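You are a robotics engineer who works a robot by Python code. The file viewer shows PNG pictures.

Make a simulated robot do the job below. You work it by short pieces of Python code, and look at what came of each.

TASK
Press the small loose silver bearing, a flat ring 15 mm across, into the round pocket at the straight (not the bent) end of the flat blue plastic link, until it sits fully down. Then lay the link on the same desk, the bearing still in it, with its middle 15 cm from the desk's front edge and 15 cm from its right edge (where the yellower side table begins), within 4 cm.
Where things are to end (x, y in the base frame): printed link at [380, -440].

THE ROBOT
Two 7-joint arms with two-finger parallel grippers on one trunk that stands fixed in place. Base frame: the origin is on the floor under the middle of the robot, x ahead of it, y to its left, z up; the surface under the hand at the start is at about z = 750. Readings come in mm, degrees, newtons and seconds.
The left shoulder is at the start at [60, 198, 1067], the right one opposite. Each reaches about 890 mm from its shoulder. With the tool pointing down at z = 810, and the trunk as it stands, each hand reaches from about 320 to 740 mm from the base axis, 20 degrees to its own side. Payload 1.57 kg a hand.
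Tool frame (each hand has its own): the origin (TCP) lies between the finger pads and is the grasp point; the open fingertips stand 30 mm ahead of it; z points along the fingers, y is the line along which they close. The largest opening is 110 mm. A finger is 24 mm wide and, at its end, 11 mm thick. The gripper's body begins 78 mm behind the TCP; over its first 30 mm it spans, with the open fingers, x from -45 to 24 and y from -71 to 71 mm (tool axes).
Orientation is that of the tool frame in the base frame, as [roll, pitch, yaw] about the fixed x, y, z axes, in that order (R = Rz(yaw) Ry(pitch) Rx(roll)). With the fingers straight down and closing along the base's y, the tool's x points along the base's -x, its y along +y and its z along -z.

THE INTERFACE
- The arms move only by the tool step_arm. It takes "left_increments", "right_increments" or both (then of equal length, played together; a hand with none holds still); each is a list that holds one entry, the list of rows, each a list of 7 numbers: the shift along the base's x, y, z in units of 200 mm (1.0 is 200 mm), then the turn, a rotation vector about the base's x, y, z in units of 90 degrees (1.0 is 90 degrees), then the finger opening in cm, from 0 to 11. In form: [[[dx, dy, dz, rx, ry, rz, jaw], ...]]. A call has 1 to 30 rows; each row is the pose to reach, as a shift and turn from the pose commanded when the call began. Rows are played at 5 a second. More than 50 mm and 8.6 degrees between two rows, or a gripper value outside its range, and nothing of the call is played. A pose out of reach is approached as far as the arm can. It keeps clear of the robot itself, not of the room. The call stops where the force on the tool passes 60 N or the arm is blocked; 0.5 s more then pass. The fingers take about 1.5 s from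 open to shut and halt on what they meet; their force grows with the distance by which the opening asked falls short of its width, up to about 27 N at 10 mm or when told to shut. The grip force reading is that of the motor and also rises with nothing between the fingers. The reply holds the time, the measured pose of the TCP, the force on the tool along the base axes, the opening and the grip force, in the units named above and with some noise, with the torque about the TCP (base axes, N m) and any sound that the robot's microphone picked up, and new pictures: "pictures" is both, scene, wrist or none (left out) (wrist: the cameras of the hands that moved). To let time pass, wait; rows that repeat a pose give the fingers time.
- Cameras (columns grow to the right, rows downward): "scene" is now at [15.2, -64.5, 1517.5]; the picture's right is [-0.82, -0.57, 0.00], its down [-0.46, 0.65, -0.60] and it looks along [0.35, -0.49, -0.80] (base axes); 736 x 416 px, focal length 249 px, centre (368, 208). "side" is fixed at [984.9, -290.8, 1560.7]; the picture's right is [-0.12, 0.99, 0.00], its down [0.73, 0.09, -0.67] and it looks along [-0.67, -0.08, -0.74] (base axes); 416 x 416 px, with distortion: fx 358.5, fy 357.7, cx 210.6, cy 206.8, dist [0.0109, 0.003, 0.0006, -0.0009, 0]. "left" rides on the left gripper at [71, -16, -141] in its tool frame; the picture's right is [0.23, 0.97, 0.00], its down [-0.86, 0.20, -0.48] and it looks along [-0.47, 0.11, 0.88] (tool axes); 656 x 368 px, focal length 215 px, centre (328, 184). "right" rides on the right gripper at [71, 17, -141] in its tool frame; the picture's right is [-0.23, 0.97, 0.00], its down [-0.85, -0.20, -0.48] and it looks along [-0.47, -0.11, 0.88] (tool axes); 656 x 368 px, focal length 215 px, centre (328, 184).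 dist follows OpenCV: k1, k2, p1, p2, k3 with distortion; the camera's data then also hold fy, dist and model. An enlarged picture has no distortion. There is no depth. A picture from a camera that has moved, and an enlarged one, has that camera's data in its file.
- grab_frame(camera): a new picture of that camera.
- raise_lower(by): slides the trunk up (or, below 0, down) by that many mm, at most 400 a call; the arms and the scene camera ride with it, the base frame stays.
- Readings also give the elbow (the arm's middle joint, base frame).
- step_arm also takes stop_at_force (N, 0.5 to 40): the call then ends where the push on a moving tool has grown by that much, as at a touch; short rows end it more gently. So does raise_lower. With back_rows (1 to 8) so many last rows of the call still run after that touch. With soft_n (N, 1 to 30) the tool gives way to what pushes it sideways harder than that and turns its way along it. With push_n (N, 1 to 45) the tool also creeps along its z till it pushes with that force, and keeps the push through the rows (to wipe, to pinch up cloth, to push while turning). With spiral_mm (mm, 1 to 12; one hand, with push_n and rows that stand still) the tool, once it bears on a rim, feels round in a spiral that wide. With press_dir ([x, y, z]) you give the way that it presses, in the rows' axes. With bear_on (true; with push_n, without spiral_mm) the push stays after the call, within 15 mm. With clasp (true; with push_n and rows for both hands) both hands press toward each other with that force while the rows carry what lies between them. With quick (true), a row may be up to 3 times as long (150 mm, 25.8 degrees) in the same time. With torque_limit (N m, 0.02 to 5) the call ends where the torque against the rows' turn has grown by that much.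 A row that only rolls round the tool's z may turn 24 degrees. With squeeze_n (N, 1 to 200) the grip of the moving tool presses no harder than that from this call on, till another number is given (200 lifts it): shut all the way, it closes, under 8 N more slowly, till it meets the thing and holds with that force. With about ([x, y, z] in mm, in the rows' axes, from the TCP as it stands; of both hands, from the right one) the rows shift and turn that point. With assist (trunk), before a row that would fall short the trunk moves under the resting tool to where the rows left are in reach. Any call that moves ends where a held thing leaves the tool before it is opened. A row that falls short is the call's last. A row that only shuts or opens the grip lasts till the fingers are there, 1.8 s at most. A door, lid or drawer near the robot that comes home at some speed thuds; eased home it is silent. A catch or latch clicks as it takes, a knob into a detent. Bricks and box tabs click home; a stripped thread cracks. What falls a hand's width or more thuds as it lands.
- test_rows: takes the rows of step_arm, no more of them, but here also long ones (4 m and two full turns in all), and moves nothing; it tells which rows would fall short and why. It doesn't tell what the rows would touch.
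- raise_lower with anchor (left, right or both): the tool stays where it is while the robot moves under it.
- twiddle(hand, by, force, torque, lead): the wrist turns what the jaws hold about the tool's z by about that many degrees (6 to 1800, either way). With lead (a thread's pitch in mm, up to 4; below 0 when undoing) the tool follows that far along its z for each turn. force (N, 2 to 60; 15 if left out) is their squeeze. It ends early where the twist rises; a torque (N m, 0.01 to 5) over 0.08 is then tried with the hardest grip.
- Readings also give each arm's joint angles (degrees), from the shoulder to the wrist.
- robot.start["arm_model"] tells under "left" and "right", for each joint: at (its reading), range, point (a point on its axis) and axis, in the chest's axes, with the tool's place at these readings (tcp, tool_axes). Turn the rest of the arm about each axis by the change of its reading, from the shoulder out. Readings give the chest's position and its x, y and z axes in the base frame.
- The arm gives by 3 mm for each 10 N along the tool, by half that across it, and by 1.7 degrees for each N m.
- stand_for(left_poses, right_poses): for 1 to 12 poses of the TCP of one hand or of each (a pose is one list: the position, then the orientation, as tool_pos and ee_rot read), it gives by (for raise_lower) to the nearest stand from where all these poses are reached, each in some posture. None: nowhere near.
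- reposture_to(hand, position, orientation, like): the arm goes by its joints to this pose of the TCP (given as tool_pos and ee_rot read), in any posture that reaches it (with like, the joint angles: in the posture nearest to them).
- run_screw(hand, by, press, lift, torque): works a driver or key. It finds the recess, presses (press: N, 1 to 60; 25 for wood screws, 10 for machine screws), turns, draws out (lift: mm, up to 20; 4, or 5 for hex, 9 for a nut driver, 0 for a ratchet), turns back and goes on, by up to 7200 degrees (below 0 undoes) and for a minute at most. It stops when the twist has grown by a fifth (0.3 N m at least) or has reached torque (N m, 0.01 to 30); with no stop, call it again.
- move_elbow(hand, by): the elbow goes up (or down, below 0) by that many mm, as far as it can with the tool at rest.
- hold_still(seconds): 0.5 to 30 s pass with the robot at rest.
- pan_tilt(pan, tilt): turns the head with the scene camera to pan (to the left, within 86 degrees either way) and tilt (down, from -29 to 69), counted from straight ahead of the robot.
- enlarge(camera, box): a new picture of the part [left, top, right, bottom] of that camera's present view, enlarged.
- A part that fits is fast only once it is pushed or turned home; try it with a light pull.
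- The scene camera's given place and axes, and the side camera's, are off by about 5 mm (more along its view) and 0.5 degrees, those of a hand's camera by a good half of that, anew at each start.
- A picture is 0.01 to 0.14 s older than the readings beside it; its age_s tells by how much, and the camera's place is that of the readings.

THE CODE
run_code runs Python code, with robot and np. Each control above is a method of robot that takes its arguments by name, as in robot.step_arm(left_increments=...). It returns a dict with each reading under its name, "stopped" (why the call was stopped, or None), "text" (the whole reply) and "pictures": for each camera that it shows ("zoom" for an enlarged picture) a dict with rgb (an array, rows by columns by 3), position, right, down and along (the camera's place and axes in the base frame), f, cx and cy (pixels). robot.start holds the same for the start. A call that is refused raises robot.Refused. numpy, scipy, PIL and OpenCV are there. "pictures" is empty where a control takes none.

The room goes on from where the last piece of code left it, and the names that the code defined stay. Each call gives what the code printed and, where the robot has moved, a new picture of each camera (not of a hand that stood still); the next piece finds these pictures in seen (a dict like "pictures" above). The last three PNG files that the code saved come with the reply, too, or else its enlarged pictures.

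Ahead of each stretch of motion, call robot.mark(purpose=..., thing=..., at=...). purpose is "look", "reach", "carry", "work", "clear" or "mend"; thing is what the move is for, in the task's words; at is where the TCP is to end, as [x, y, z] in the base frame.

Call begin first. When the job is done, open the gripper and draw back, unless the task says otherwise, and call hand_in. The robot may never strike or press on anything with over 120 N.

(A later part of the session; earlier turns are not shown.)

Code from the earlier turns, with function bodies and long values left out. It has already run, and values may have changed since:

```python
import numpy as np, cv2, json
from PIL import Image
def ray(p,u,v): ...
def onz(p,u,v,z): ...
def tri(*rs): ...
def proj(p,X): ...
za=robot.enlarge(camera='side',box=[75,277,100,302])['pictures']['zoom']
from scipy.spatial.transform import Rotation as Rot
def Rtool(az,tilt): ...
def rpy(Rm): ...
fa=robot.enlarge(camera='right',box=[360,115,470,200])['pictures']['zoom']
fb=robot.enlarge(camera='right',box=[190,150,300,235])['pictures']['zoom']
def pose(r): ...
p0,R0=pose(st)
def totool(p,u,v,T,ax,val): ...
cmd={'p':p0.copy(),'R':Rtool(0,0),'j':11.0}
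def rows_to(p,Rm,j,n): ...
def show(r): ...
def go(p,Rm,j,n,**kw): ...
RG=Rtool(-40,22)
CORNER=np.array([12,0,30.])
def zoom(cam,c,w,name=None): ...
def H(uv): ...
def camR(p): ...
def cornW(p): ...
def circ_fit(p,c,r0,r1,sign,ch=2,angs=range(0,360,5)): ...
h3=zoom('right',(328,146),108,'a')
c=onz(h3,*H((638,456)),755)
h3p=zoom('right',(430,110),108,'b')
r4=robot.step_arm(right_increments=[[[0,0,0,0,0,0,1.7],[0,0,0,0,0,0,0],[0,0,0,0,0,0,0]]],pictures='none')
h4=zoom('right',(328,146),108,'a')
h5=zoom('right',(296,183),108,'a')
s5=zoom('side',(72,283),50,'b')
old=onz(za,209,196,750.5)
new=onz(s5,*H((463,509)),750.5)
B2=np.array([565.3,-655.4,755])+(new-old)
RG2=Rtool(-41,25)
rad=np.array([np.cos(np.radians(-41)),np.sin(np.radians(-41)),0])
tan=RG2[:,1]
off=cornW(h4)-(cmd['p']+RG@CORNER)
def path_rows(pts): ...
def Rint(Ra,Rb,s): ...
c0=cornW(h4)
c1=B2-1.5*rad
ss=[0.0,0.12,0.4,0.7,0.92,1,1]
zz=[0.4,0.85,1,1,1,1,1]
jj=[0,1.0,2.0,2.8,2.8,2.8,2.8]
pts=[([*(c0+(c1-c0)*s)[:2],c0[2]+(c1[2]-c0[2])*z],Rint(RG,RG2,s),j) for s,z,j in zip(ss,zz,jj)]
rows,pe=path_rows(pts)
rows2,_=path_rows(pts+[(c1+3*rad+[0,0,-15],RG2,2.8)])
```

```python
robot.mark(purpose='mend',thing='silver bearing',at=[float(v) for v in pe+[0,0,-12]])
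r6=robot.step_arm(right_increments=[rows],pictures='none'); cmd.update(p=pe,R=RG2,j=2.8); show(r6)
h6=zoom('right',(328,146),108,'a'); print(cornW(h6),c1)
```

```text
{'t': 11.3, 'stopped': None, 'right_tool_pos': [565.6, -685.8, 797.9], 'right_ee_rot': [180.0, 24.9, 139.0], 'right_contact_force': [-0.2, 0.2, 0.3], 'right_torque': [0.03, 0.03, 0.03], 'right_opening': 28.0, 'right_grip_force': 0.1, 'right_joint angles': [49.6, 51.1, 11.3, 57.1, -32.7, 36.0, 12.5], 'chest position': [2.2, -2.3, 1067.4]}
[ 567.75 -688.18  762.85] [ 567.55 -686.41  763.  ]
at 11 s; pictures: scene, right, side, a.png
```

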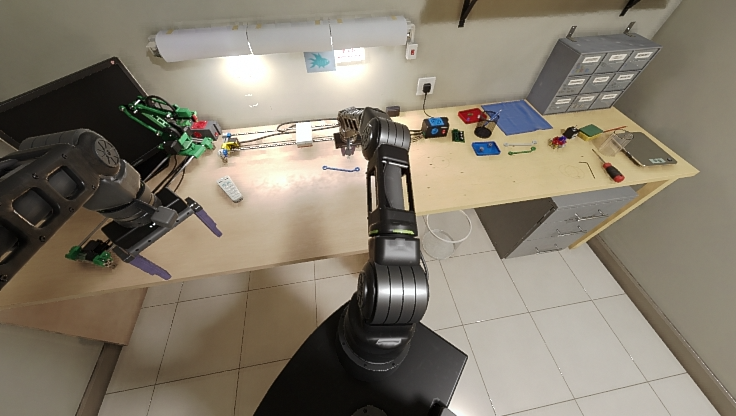

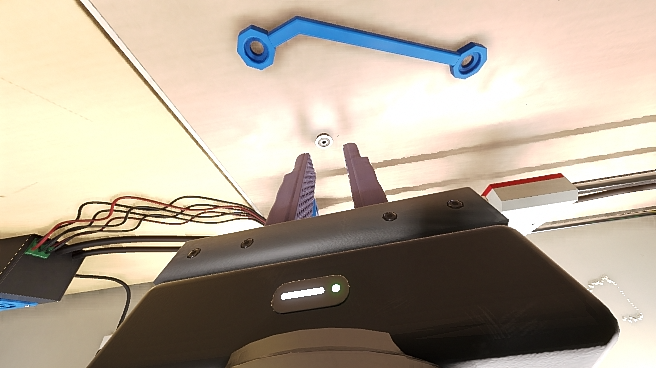

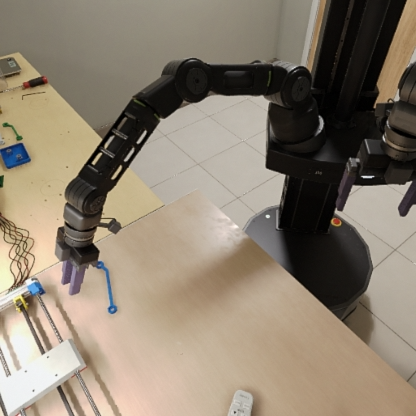

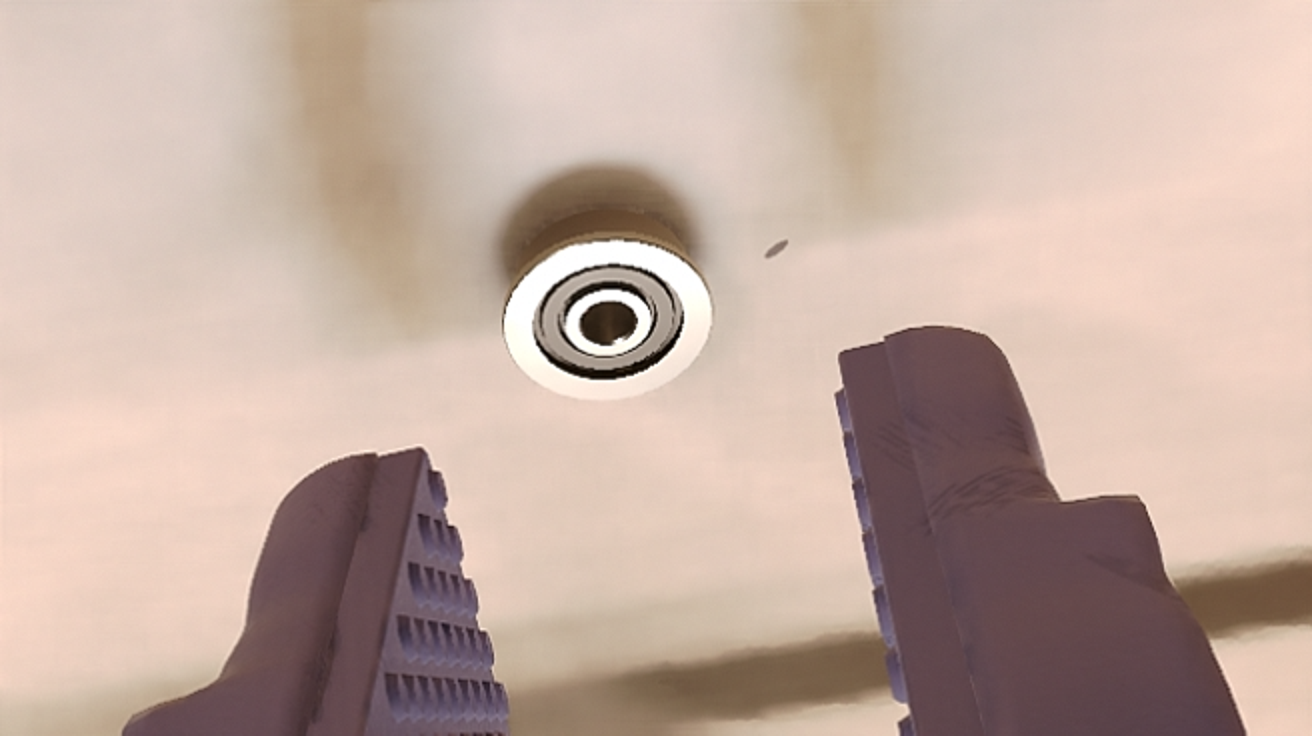

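```python
c=onz(h6,*H((608,322)),755); f=circ_fit(h6,c,4.9,6.3,1); print(c,f)
B2=np.array([*f[0],755]); cw=cornW(h6); print('rel',(B2-cw)@rad,(B2-cw)@tan)
d=B2-1.3*rad-cw; d[2]=0; print(d)
zs=[-3,-7,-10,-11.3,-12.1,-12.8,-13.5,-14.2,-14.9,-15.6,-16.3]
rows=[[*map(float,(d*min(1,(i+1)/2)+[0,0,z])/200),0,0,0,2.2] for i,z in enumerate(zs)]
r7=robot.step_arm(right_increments=[rows],stop_at_force=2.5,pictures='none'); show(r7)
h7=zoom('right',(328,146),108,'a'); print(cornW(h7)); c7=zoom('scene',(350,158),50,'c')
f=circ_fit(h7,B2,4.6,6.5,1); print(f)
```

```text
[ 567.04 -688.49  755.  ] (array([ 567.09, -688.55]), np.float64(10.771), np.float64(0.033), np.int64(60))
rel -0.2520411146184736 -0.7111094338135212
[-1.64  0.48  0.  ]
{'t': 14.2, 'stopped': "stopped in row 11 (right hand): the force on the tool changed by as much as was asked; the commanded pose now lies on the row's line, as far along as the tool got", 'right_tool_pos': [563.4, -684.4, 782.5], 'right_ee_rot': [180.0, 24.8, 139.0], 'right_contact_force': [-0.4, 0.4, 2.0], 'right_torque': [-0.05, 0.03, 0.02], 'right_opening': 21.8, 'right_grip_force': 0.1, 'right_joint angles': [49.7, 52.4, 10.7, 57.2, -32.9, 34.6, 12.7], 'chest position': [2.0, -2.1, 1067.4]}
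  > stopped in row 11 (right hand): the force on the tool changed by as much as was asked; the commanded pose now lies on the row's line, as far along as the tool got
[ 566.08 -685.57  747.49]
(array([ 566.58, -688.42]), np.float64(11.1), np.float64(0.323), np.int64(60))
at 14 s; pictures: scene, right, side, a.png, c.png
```

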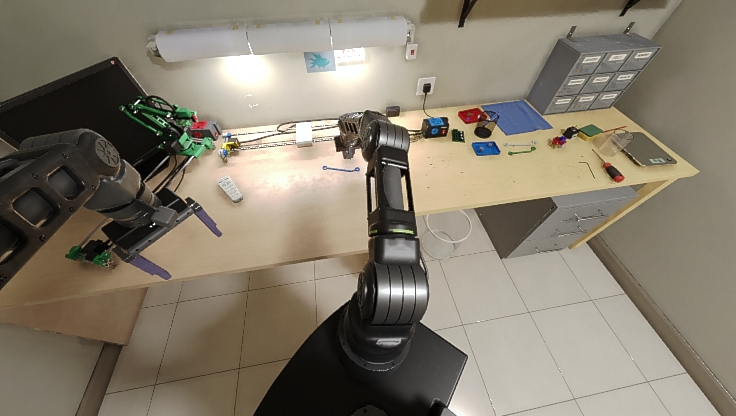

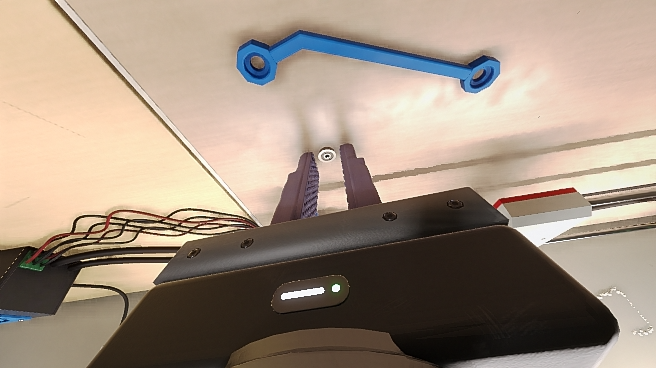

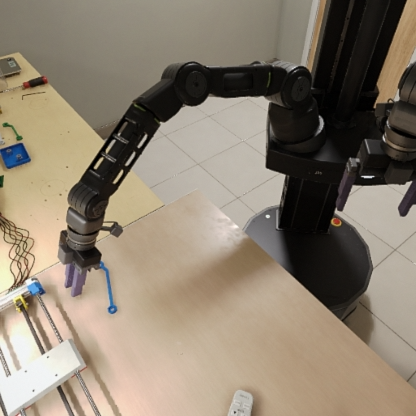

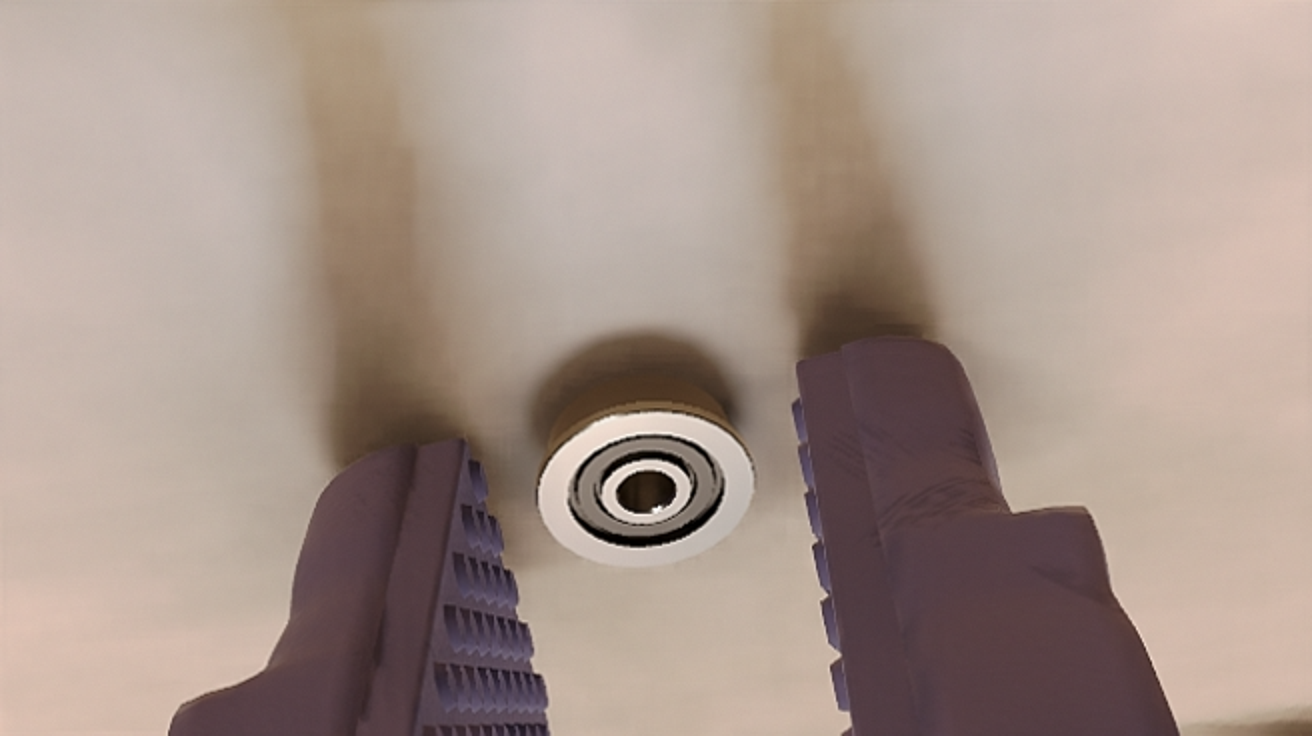

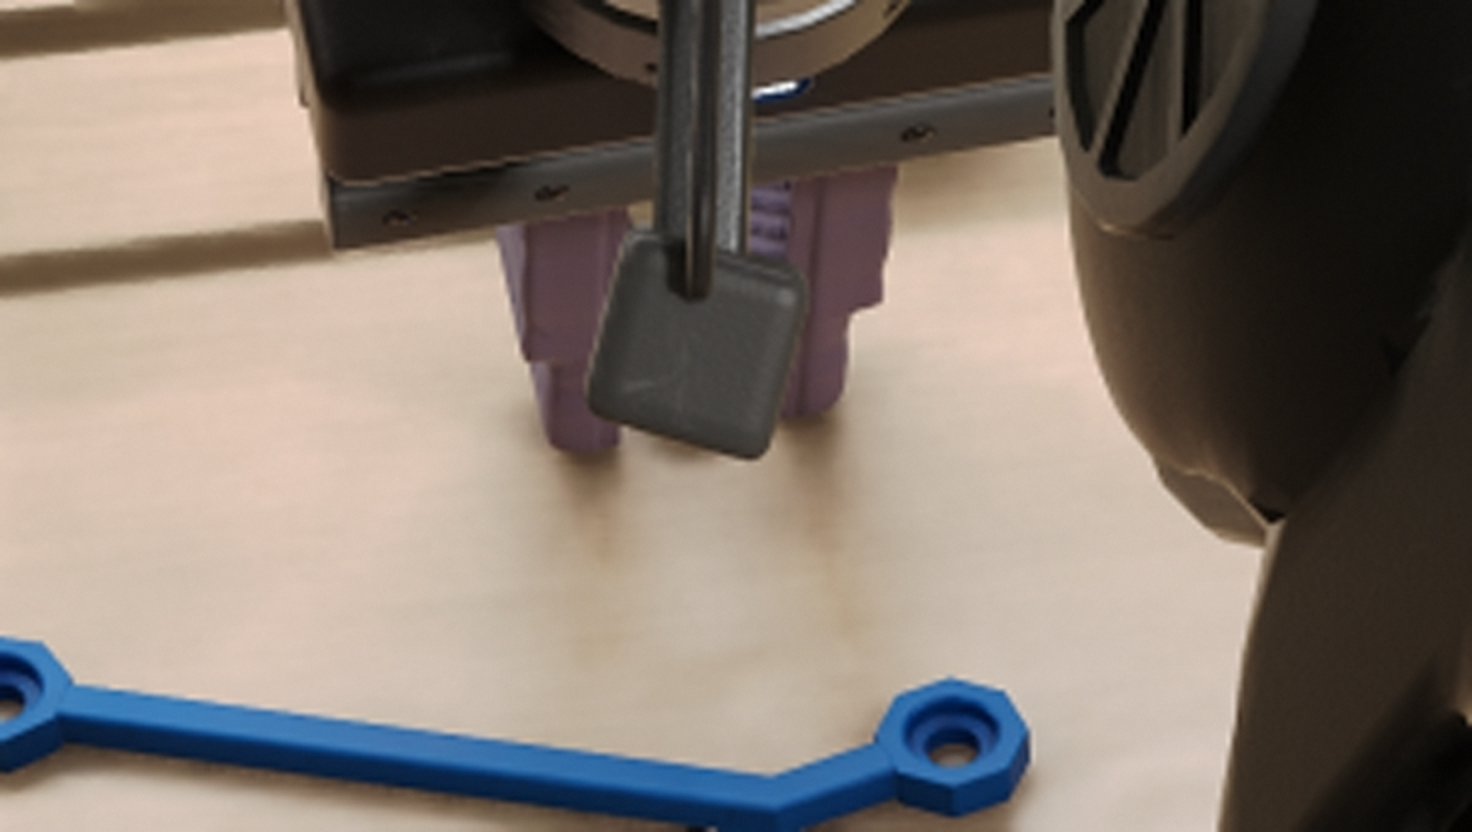

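```python
T7=pose(r7); print('by TCP',T7[0]+T7[1]@CORNER)
ca,cb=onz(h7,*H((467,437)),750),onz(h7,*H((796,362)),750); print(ca,cb,np.linalg.norm(ca-cb))
cornC=camR(h7).T@((ca+cb)/2-h7['position']); print(cornC,cornW(h7),'first try',cornW(h3))
c=onz(h7,*H((646,491)),755); f=circ_fit(h7,c,4.9,6.3,1); print(c,f,circ_fit(h7,c,6.9,8.1,-1,angs=range(40,240,5)))
B2=np.array([*f[0],755]); cw=cornW(h7); print('rel',(B2-cw)@rad,(B2-cw)@tan)
```

```text
by TCP [ 564.68 -685.51  750.23]
[ 557.06 -692.48  750.  ] [ 572.12 -674.99  750.  ] 23.07965284314703
[ -1.8  -29.31 177.73] [ 564.58 -683.76  750.02] first try [ 562.3  -651.46  754.7 ]
[ 567.35 -686.41  755.  ] (array([ 567.37, -686.43]), np.float64(10.762), np.float64(0.032), np.int64(59)) (array([ 567.33, -686.38]), np.float64(14.759), np.float64(0.018), np.int64(35))
rel 3.860306564663286 -0.18900667127600224
at 14 s; pictures: none, as the robot has not moved
```

```python
h7p=zoom('right',(480,75),108); h7e=zoom('right',(270,60),108); s7=zoom('side',(76,288),50)
d=2.4*rad+[0,0,0.9]
rows=[[*map(float,(d*[0.4,0.4,1])/200),0,0,0,2.2],[*map(float,d/200),0,0,0,2.2]]
r8=robot.step_arm(right_increments=[rows],pictures='none'); show(r8)
h8p=zoom('right',(480,75),108); h8e=zoom('right',(270,60),108); s8=zoom('side',(76,288),50,'b')
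h8=zoom('right',(328,146),108,'a'); cw=cornW(h8); print(cw)
def findB(p,c,z=755):
    for i in range(3):
        f=circ_fit(p,c,4.6 if i==0 else 4.9,6.6 if i==0 else 6.1,1); c=np.array([*f[0],z])
    return c,f
c,f=findB(h8,B2); print(f,'rel',(c-cw)@rad,(c-cw)@tan)
def bluecen(p,z=756):
    im=p['rgb'].astype(float); m=np.clip((im[...,2]-im[...,0]+10)/40,0,1); return m
def shift(a,b,mask=None):
    w=np.eye(2,3,dtype=np.float32)
    A=cv2.GaussianBlur(a.astype(np.float32),(0,0),3);B_=cv2.GaussianBlur(b.astype(np.float32),(0,0),3)
    cc,w=cv2.findTransformECC(A,B_,w,cv2.MOTION_AFFINE,(3,200,1e-7),mask,1); return w
rs=[]
for a,b,uv in ((h7p,h8p,(336,190)),(h7e,h8e,(250,205))):
    w=shift(bluecen(a),bluecen(b)); uv2=w@[*uv,1]; X=onz(a,*uv,756); rs.append((X,ray(b,*uv2)[1]))
rs.append((B2,ray(h8,*proj(h8,c))[1]))
cp,e=tri(*rs); print('cam moved (vision)',cp-h7['position'],e,'(readings)',h8['position']-h7['position'],'corner',cp+camR(h8)@cornC)
```

```text
{'t': 15.0, 'stopped': None, 'right_tool_pos': [565.6, -686.0, 783.1], 'right_ee_rot': [180.0, 24.8, 139.0], 'right_contact_force': [-0.3, -0.3, 0.1], 'right_torque': [0.01, -0.01, 0.01], 'right_opening': 21.8, 'right_grip_force': 0.1, 'right_joint angles': [49.7, 52.8, 11.0, 56.3, -32.7, 35.1, 12.3], 'chest position': [2.2, -2.3, 1067.4]}
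[ 566.43 -685.75  750.84]
(array([ 567.21, -686.57]), np.float64(10.707), np.float64(0.023), np.int64(55)) rel 1.1241759322728802 -0.10229788455706343
cam moved (vision) [ 1.41 -1.87  1.16] [np.float64(0.056280949863414136), np.float64(0.09005848112829883), np.float64(0.041663608775028976)] (readings) [ 1.5 -2.3  0.8] corner [ 566.34 -685.33  751.19]
at 15 s; pictures: scene, side, b.png, a.png
```

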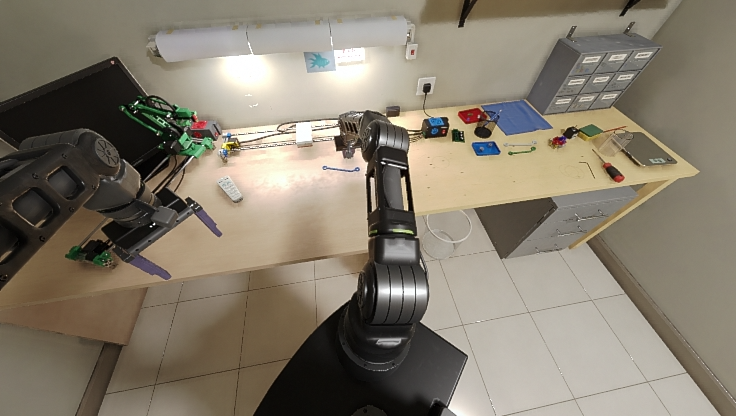

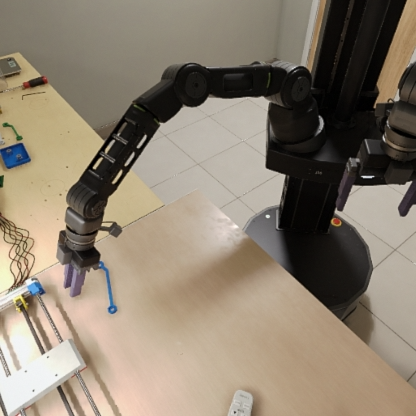

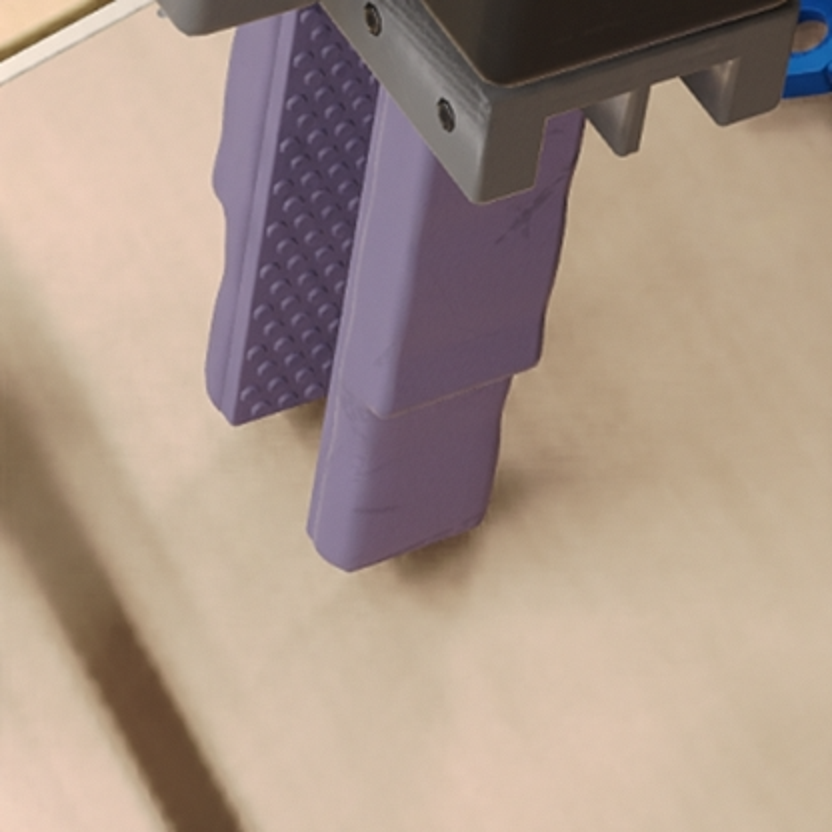

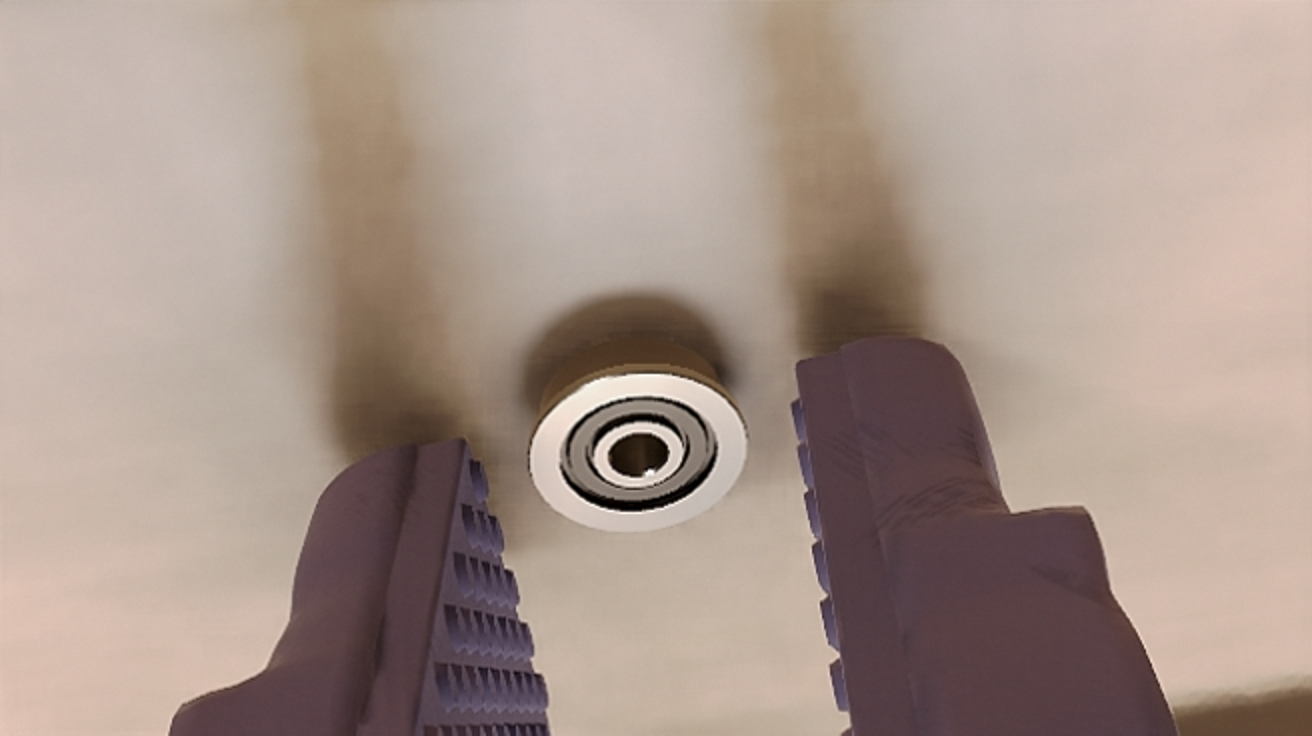

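```python
r9=robot.step_arm(right_increments=[[[0,0,0,0,0,0,0]]],squeeze_n=7,pictures='none'); cmd['j']=0; show(r9)
h9=zoom('right',(328,146),108,'a'); cw=cornW(h9); c,f=findB(h9,B2); print(cw,f,'rel',(c-cw)@rad,(c-cw)@tan)
```

```text
{'t': 16.3, 'stopped': None, 'right_tool_pos': [565.5, -685.9, 783.1], 'right_ee_rot': [180.0, 24.9, 139.0], 'right_contact_force': [0.1, 0.7, 0.2], 'right_torque': [0.02, -0.03, 0.01], 'right_opening': 14.6, 'right_grip_force': 7.3, 'right_joint angles': [49.6, 52.7, 10.8, 56.5, -32.8, 34.9, 12.4], 'chest position': [2.1, -2.3, 1067.4]}
[ 566.28 -685.75  750.78] (array([ 567.61, -686.87]), np.float64(10.716), np.float64(0.031), np.int64(60)) rel 1.7358570973386025 0.018268481610898463
at 16 s; pictures: scene, right, side, a.png
```

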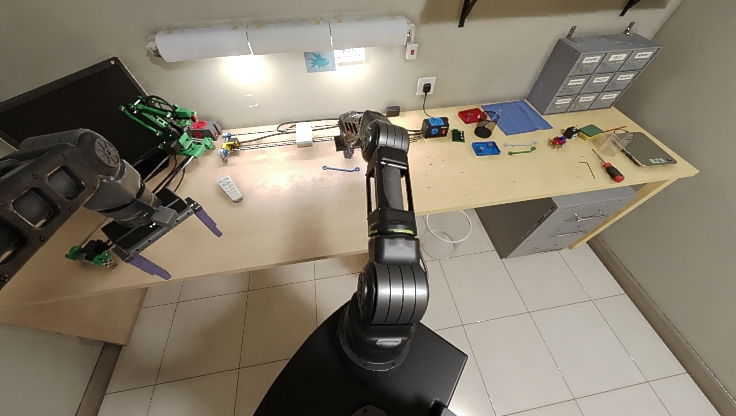

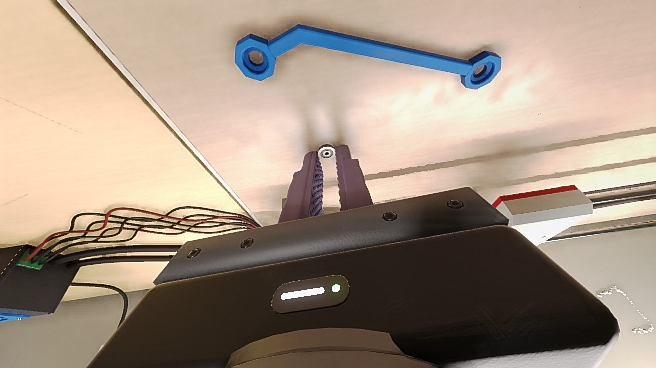

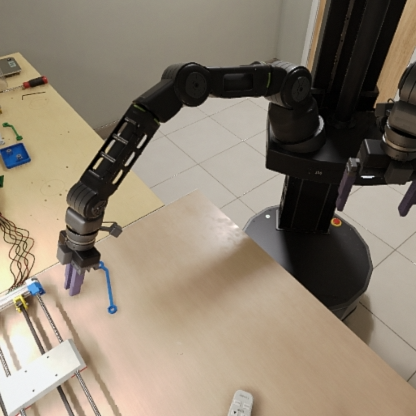

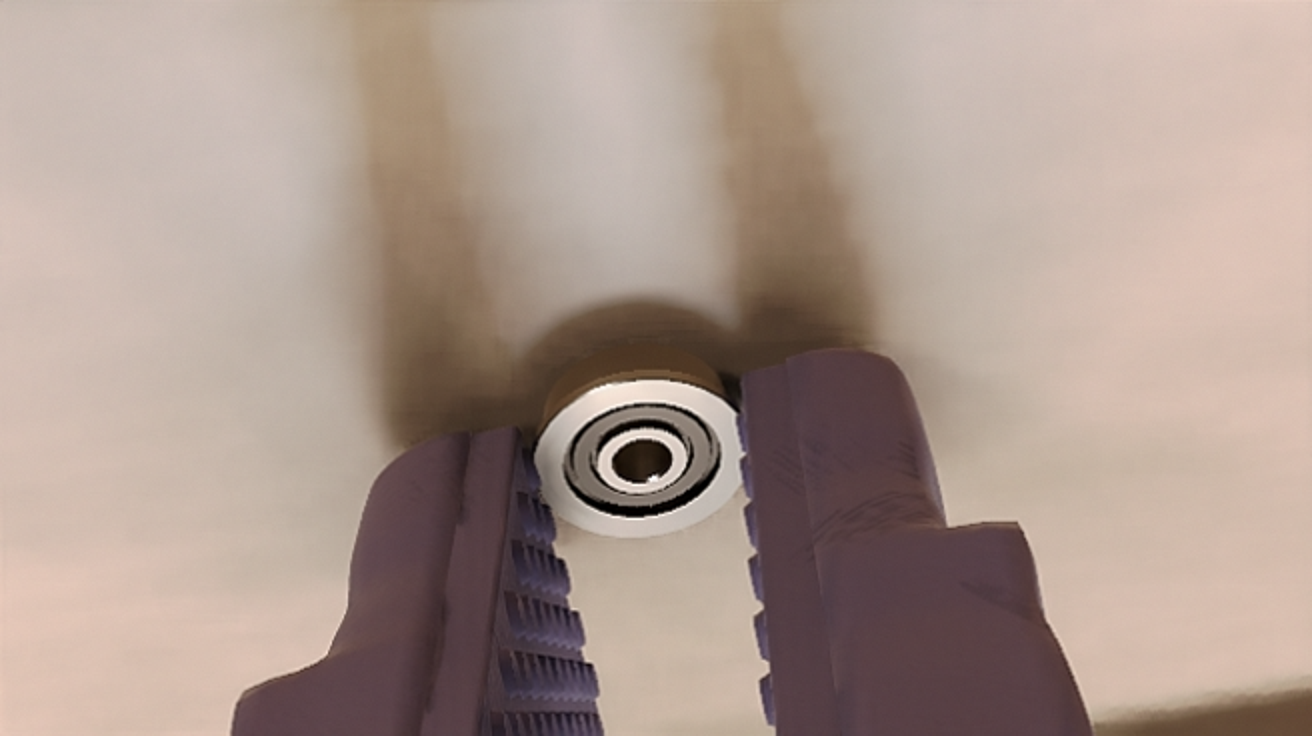

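```python
Bheld=camR(h9).T@(c-h9['position']); Bnow=c.copy()
oc3=[(786,255),(908,279),(928,385),(842,505),(708,569),(593,551),(564,453),(637,331)]
Q=np.array([onz(h3p,*H(u),756) for u in oc3]); PK=Q.mean(0); print(PK,np.linalg.norm(Q-PK,axis=1))
d=np.array([PK[0]-c[0],PK[1]-c[1],0]); print(d)
n=12; rows=[]
zs=[2,7,14,20,24,26,26,25,23,21,19.5,19]
for i in range(n):
    s=np.clip((i-1)/(n-2),0,1); s=s*s*(3-2*s)
    rows.append([*map(float,(d*s+[0,0,zs[i]])/200),0,0,0,0])
robot.mark(purpose='carry',thing='silver bearing',at=[float(v) for v in np.array(r9['right_tool_pos'])+d+[0,0,6]])
r10=robot.step_arm(right_increments=[rows],pictures='none'); show(r10)
h10=zoom('right',(328,140),108,'a'); print(cornW(h10)); s10=zoom('side',(108,305),50,'b'); c10=zoom('scene',(328,165),50,'c')
```

```text
[ 610.49 -577.99  756.  ] [10.98 10.96 10.93 11.05 11.   11.   10.86 11.1 ]
[ 42.88 108.89   0.  ]
{'t': 18.4, 'stopped': 'stopped in row 10 (right hand): the held thing left the tool; the commanded pose is now the measured one', 'right_tool_pos': [601.3, -598.2, 805.3], 'right_ee_rot': [180.0, 24.9, 139.0], 'right_contact_force': [0.2, -0.6, 0.1], 'right_torque': [-0.01, -0.02, 0.01], 'right_opening': 7.7, 'right_grip_force': 0.0, 'right_joint angles': [37.1, 45.9, 3.2, 69.7, -36.9, 31.5, 28.0], 'chest position': [2.3, -1.9, 1067.4]}
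  > stopped in row 10 (right hand): the held thing left the tool; the commanded pose is now the measured one
[ 601.65 -599.17  773.78]
at 19 s; pictures: scene, right, side, a.png, b.png, c.png
```

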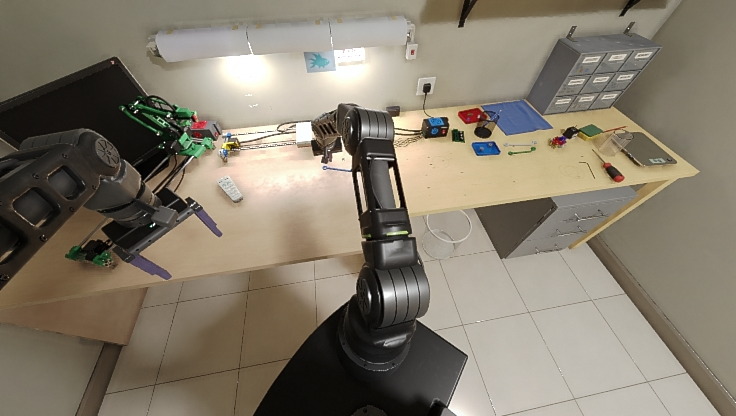

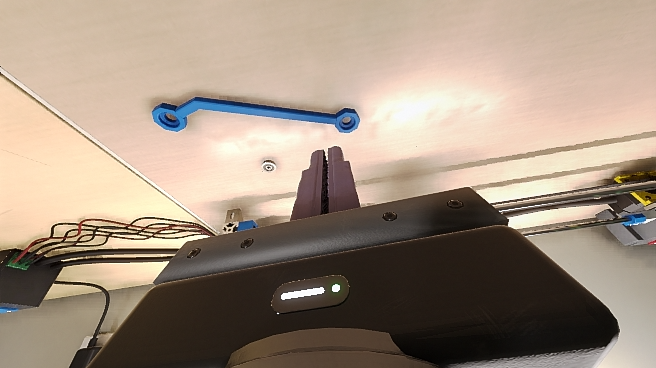

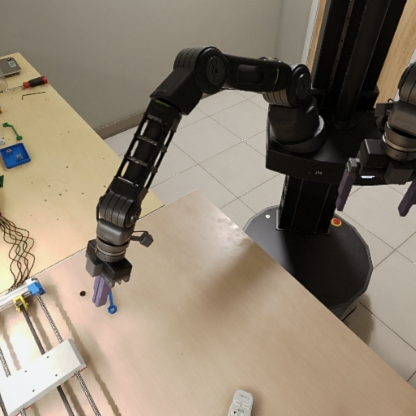

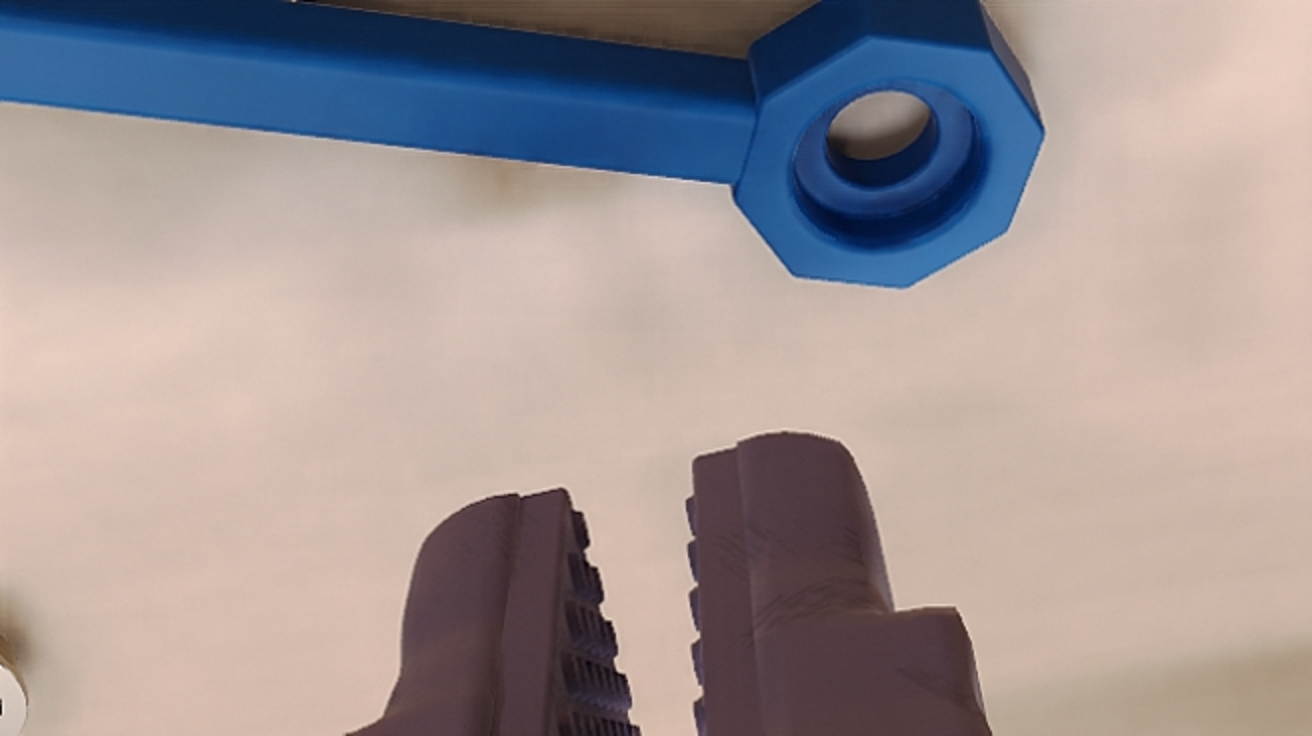

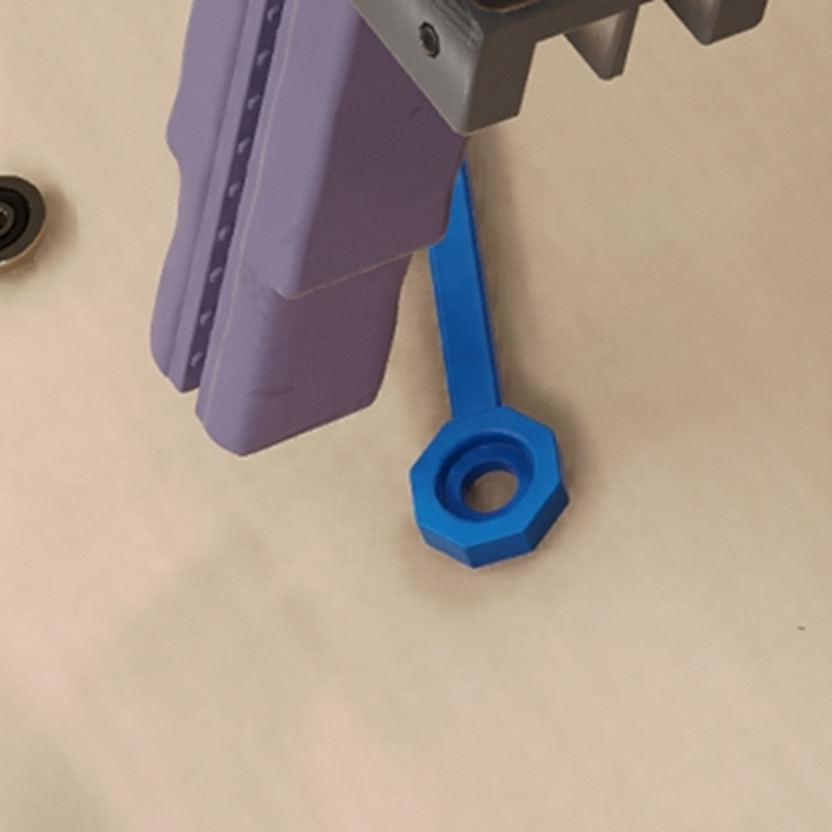

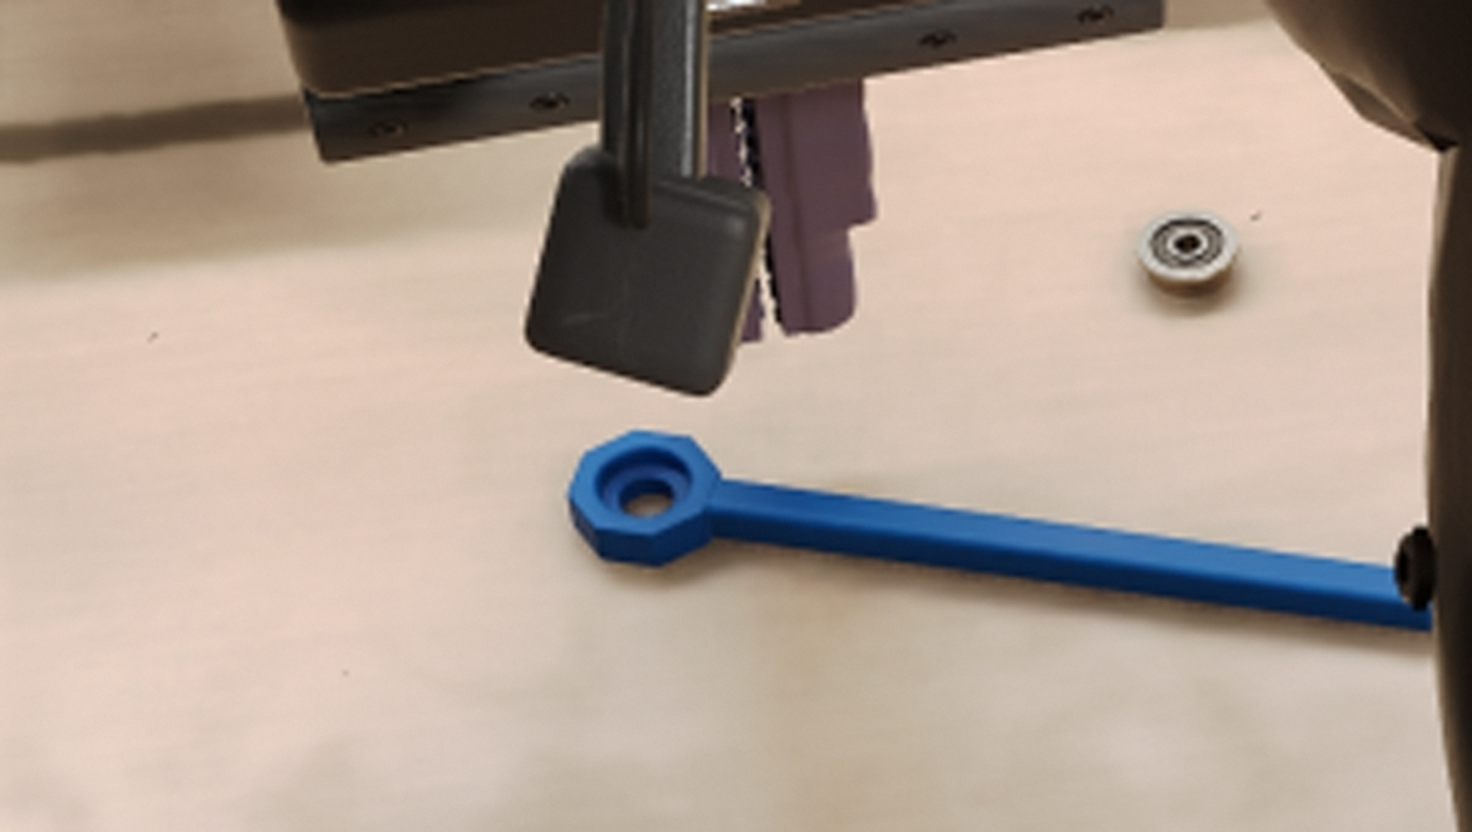

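```python
h11=zoom('right',(275,160),108)
c=onz(h11,*proj(h11,onz(seen['right'],269,166,755)),755); c,f=findB(h11,c); print(c,f,np.hypot(c[0]-60,c[1]+198)); B3=c
# rectify pads
def rect(p,T,y,xs,zs):
    X=np.array([[T[0]+T[1]@[x,y,z] for x in xs] for z in zs]); D=X-p['position']; zz=D@p['along']
    u=p['cx']+p['f']*(D@p['right'])/zz; v=p['cy']+p['f']*(D@p['down'])/zz
    return cv2.remap(p['rgb'],u.astype(np.float32),v.astype(np.float32),cv2.INTER_CUBIC)
xs=np.arange(-16,18,0.05); zs=np.arange(0,35,0.05)
A=np.hstack([rect(fa,(p0,R0),57.4,xs,zs),rect(fb,(p0,R0),-53.5,xs,zs)])
Image.fromarray(np.clip(A.astype(float)*2.2,0,255).astype(np.uint8)).save('a.png')
Dd=np.clip(128+4*(h9['rgb'].astype(int)-h8['rgb'].astype(int)),0,255).astype(np.uint8)
Image.fromarray(Dd).resize((1312,736),Image.BICUBIC).save('b.png')
```

```text
[ 579.09 -661.16  755.  ] (array([ 579.09, -661.16]), np.float64(11.076), np.float64(0.353), np.int64(72)) 695.6833401143917
at 19 s; pictures: a.png, b.png
```

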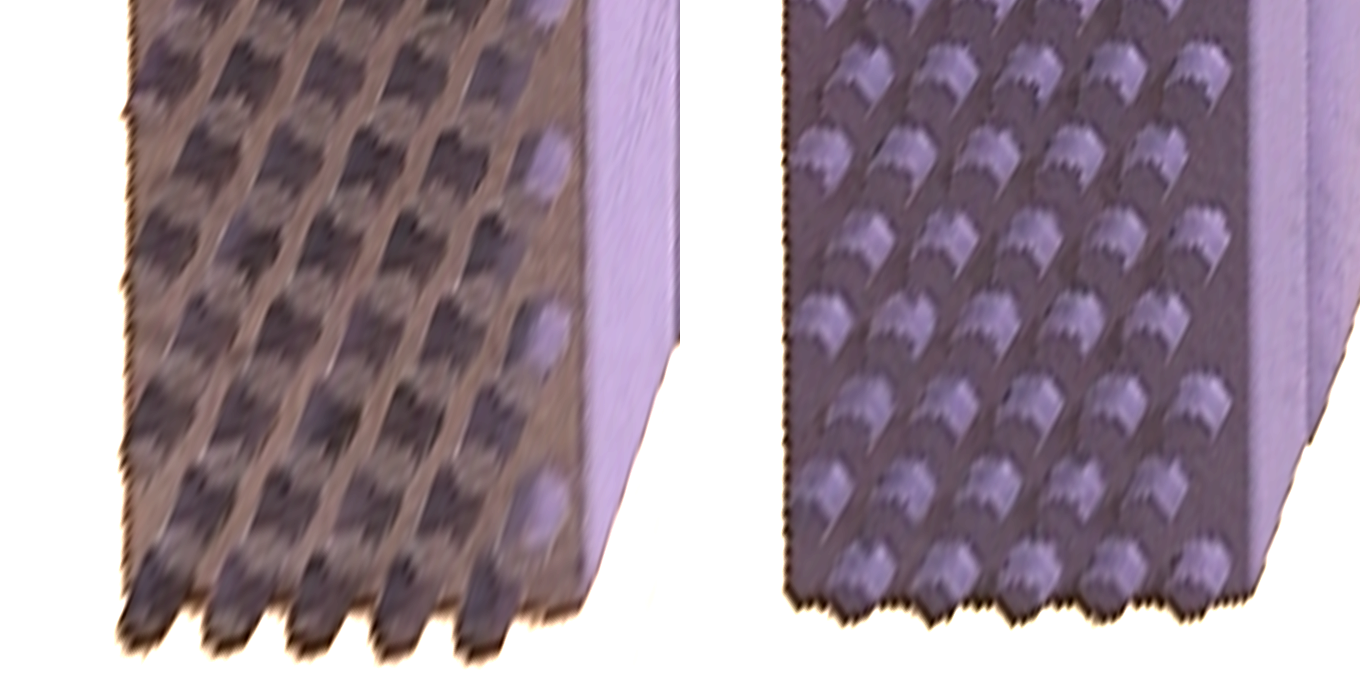

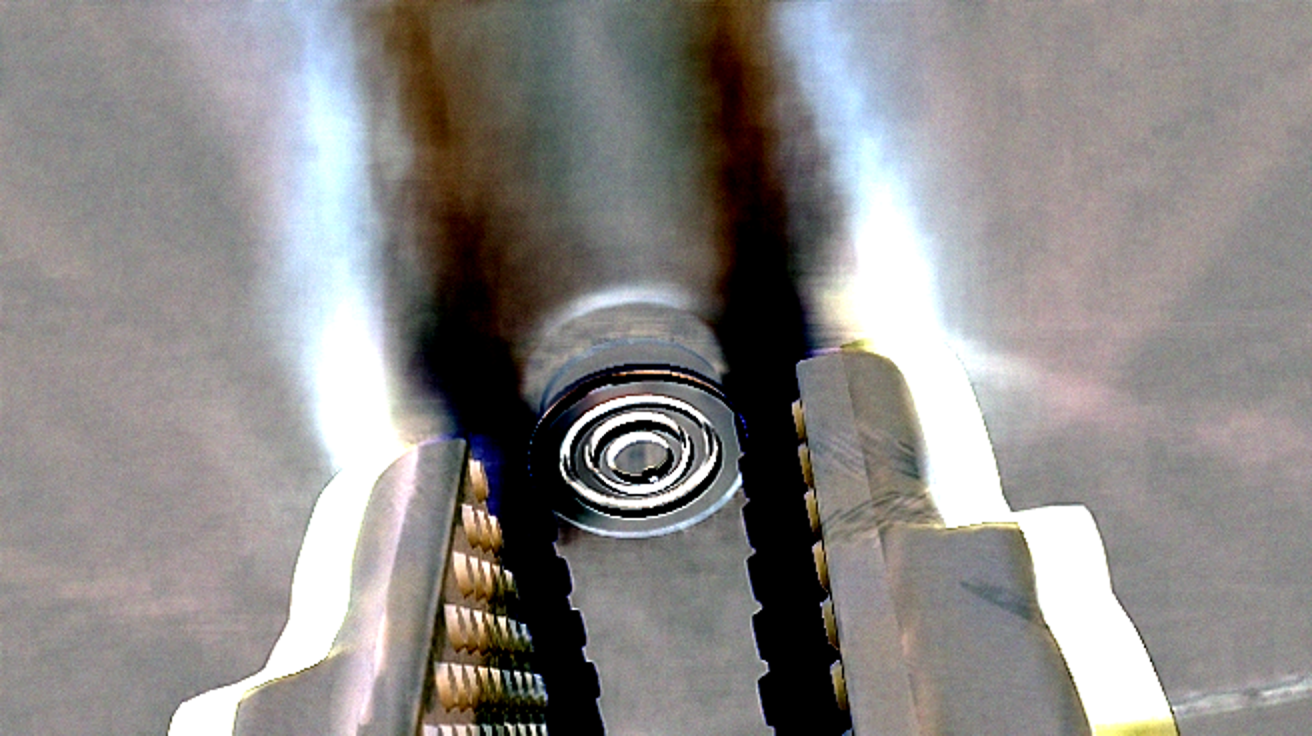

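```python
def findB2(p,c,z=755):
    best=None
    for dx in (-1.5,-.75,0,.75,1.5):
        for dy in (-1.5,-.75,0,.75,1.5):
            f=circ_fit(p,np.array([c[0]+dx,c[1]+dy,z]),4.9,6.1,1,angs=range(0,360,20))
            if best is None or f[2]<best[2]: best=f
    f=circ_fit(p,np.array([*best[0],z]),4.95,6.0,1)
    return np.array([*f[0],z]),f
B3,f=findB2(h11,B3); print(B3,f)
cmd.update(p=np.array(r10['right_tool_pos']),R=RG2,j=0.8)
RG3=Rtool(-41,21.5)
c0=cornW(h11); off=c0-(cmd['p']+RG2@CORNER); print(off)
c1=B3-2.0*rad; c1[2]=758
ss=[0.08,0.3,0.58,0.82,0.96,1,1]; zz=[0,0.05,0.2,0.45,0.75,0.95,1]
pts=[([*(c0+(c1-c0)*s)[:2],c0[2]+(c1[2]-c0[2])*z],Rint(RG2,RG3,s),2.4) for s,z in zip(ss,zz)]
rows,pe=path_rows(pts)
rows2,_=path_rows(pts+[(c1+3*rad+[0,0,-10],RG3,2.4)])
t=robot.test_rows(right_increments=[rows2])['text']; print(t)
if t.startswith('every'):
    robot.mark(purpose='mend',thing='silver bearing',at=[float(v) for v in pe+[0,0,-8]])
    r12=robot.step_arm(right_increments=[rows],pictures='none'); cmd.update(p=pe,R=RG3,j=2.4); show(r12)
    h12=zoom('right',(328,146),108,'a'); cw=cornW(h12); c,f=findB2(h12,B3); print(cw,f,'rel',(c-cw)@rad,(c-cw)@tan)
```

```text
[ 579.01 -661.3   755.  ] (array([ 579.01, -661.3 ]), np.float64(11.193), np.float64(0.248), np.int64(64))
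[-0.91  0.13  0.42]
every row is in reach
{'t': 20.5, 'stopped': None, 'right_tool_pos': [577.4, -660.8, 788.7], 'right_ee_rot': [179.7, 21.7, 139.0], 'right_contact_force': [0.6, -0.3, 0.3], 'right_torque': [0.01, 0.0, 0.0], 'right_opening': 24.0, 'right_grip_force': 0.0, 'right_joint angles': [45.8, 52.8, 9.1, 55.0, -31.0, 39.9, 13.6], 'chest position': [2.2, -2.2, 1067.4]}
[ 577.49 -657.65  758.86] (array([ 578.79, -663.51]), np.float64(10.808), np.float64(0.024), np.int64(53)) rel 4.824543272502262 -3.566101783503874
at 20 s; pictures: scene, right, side, a.png
```

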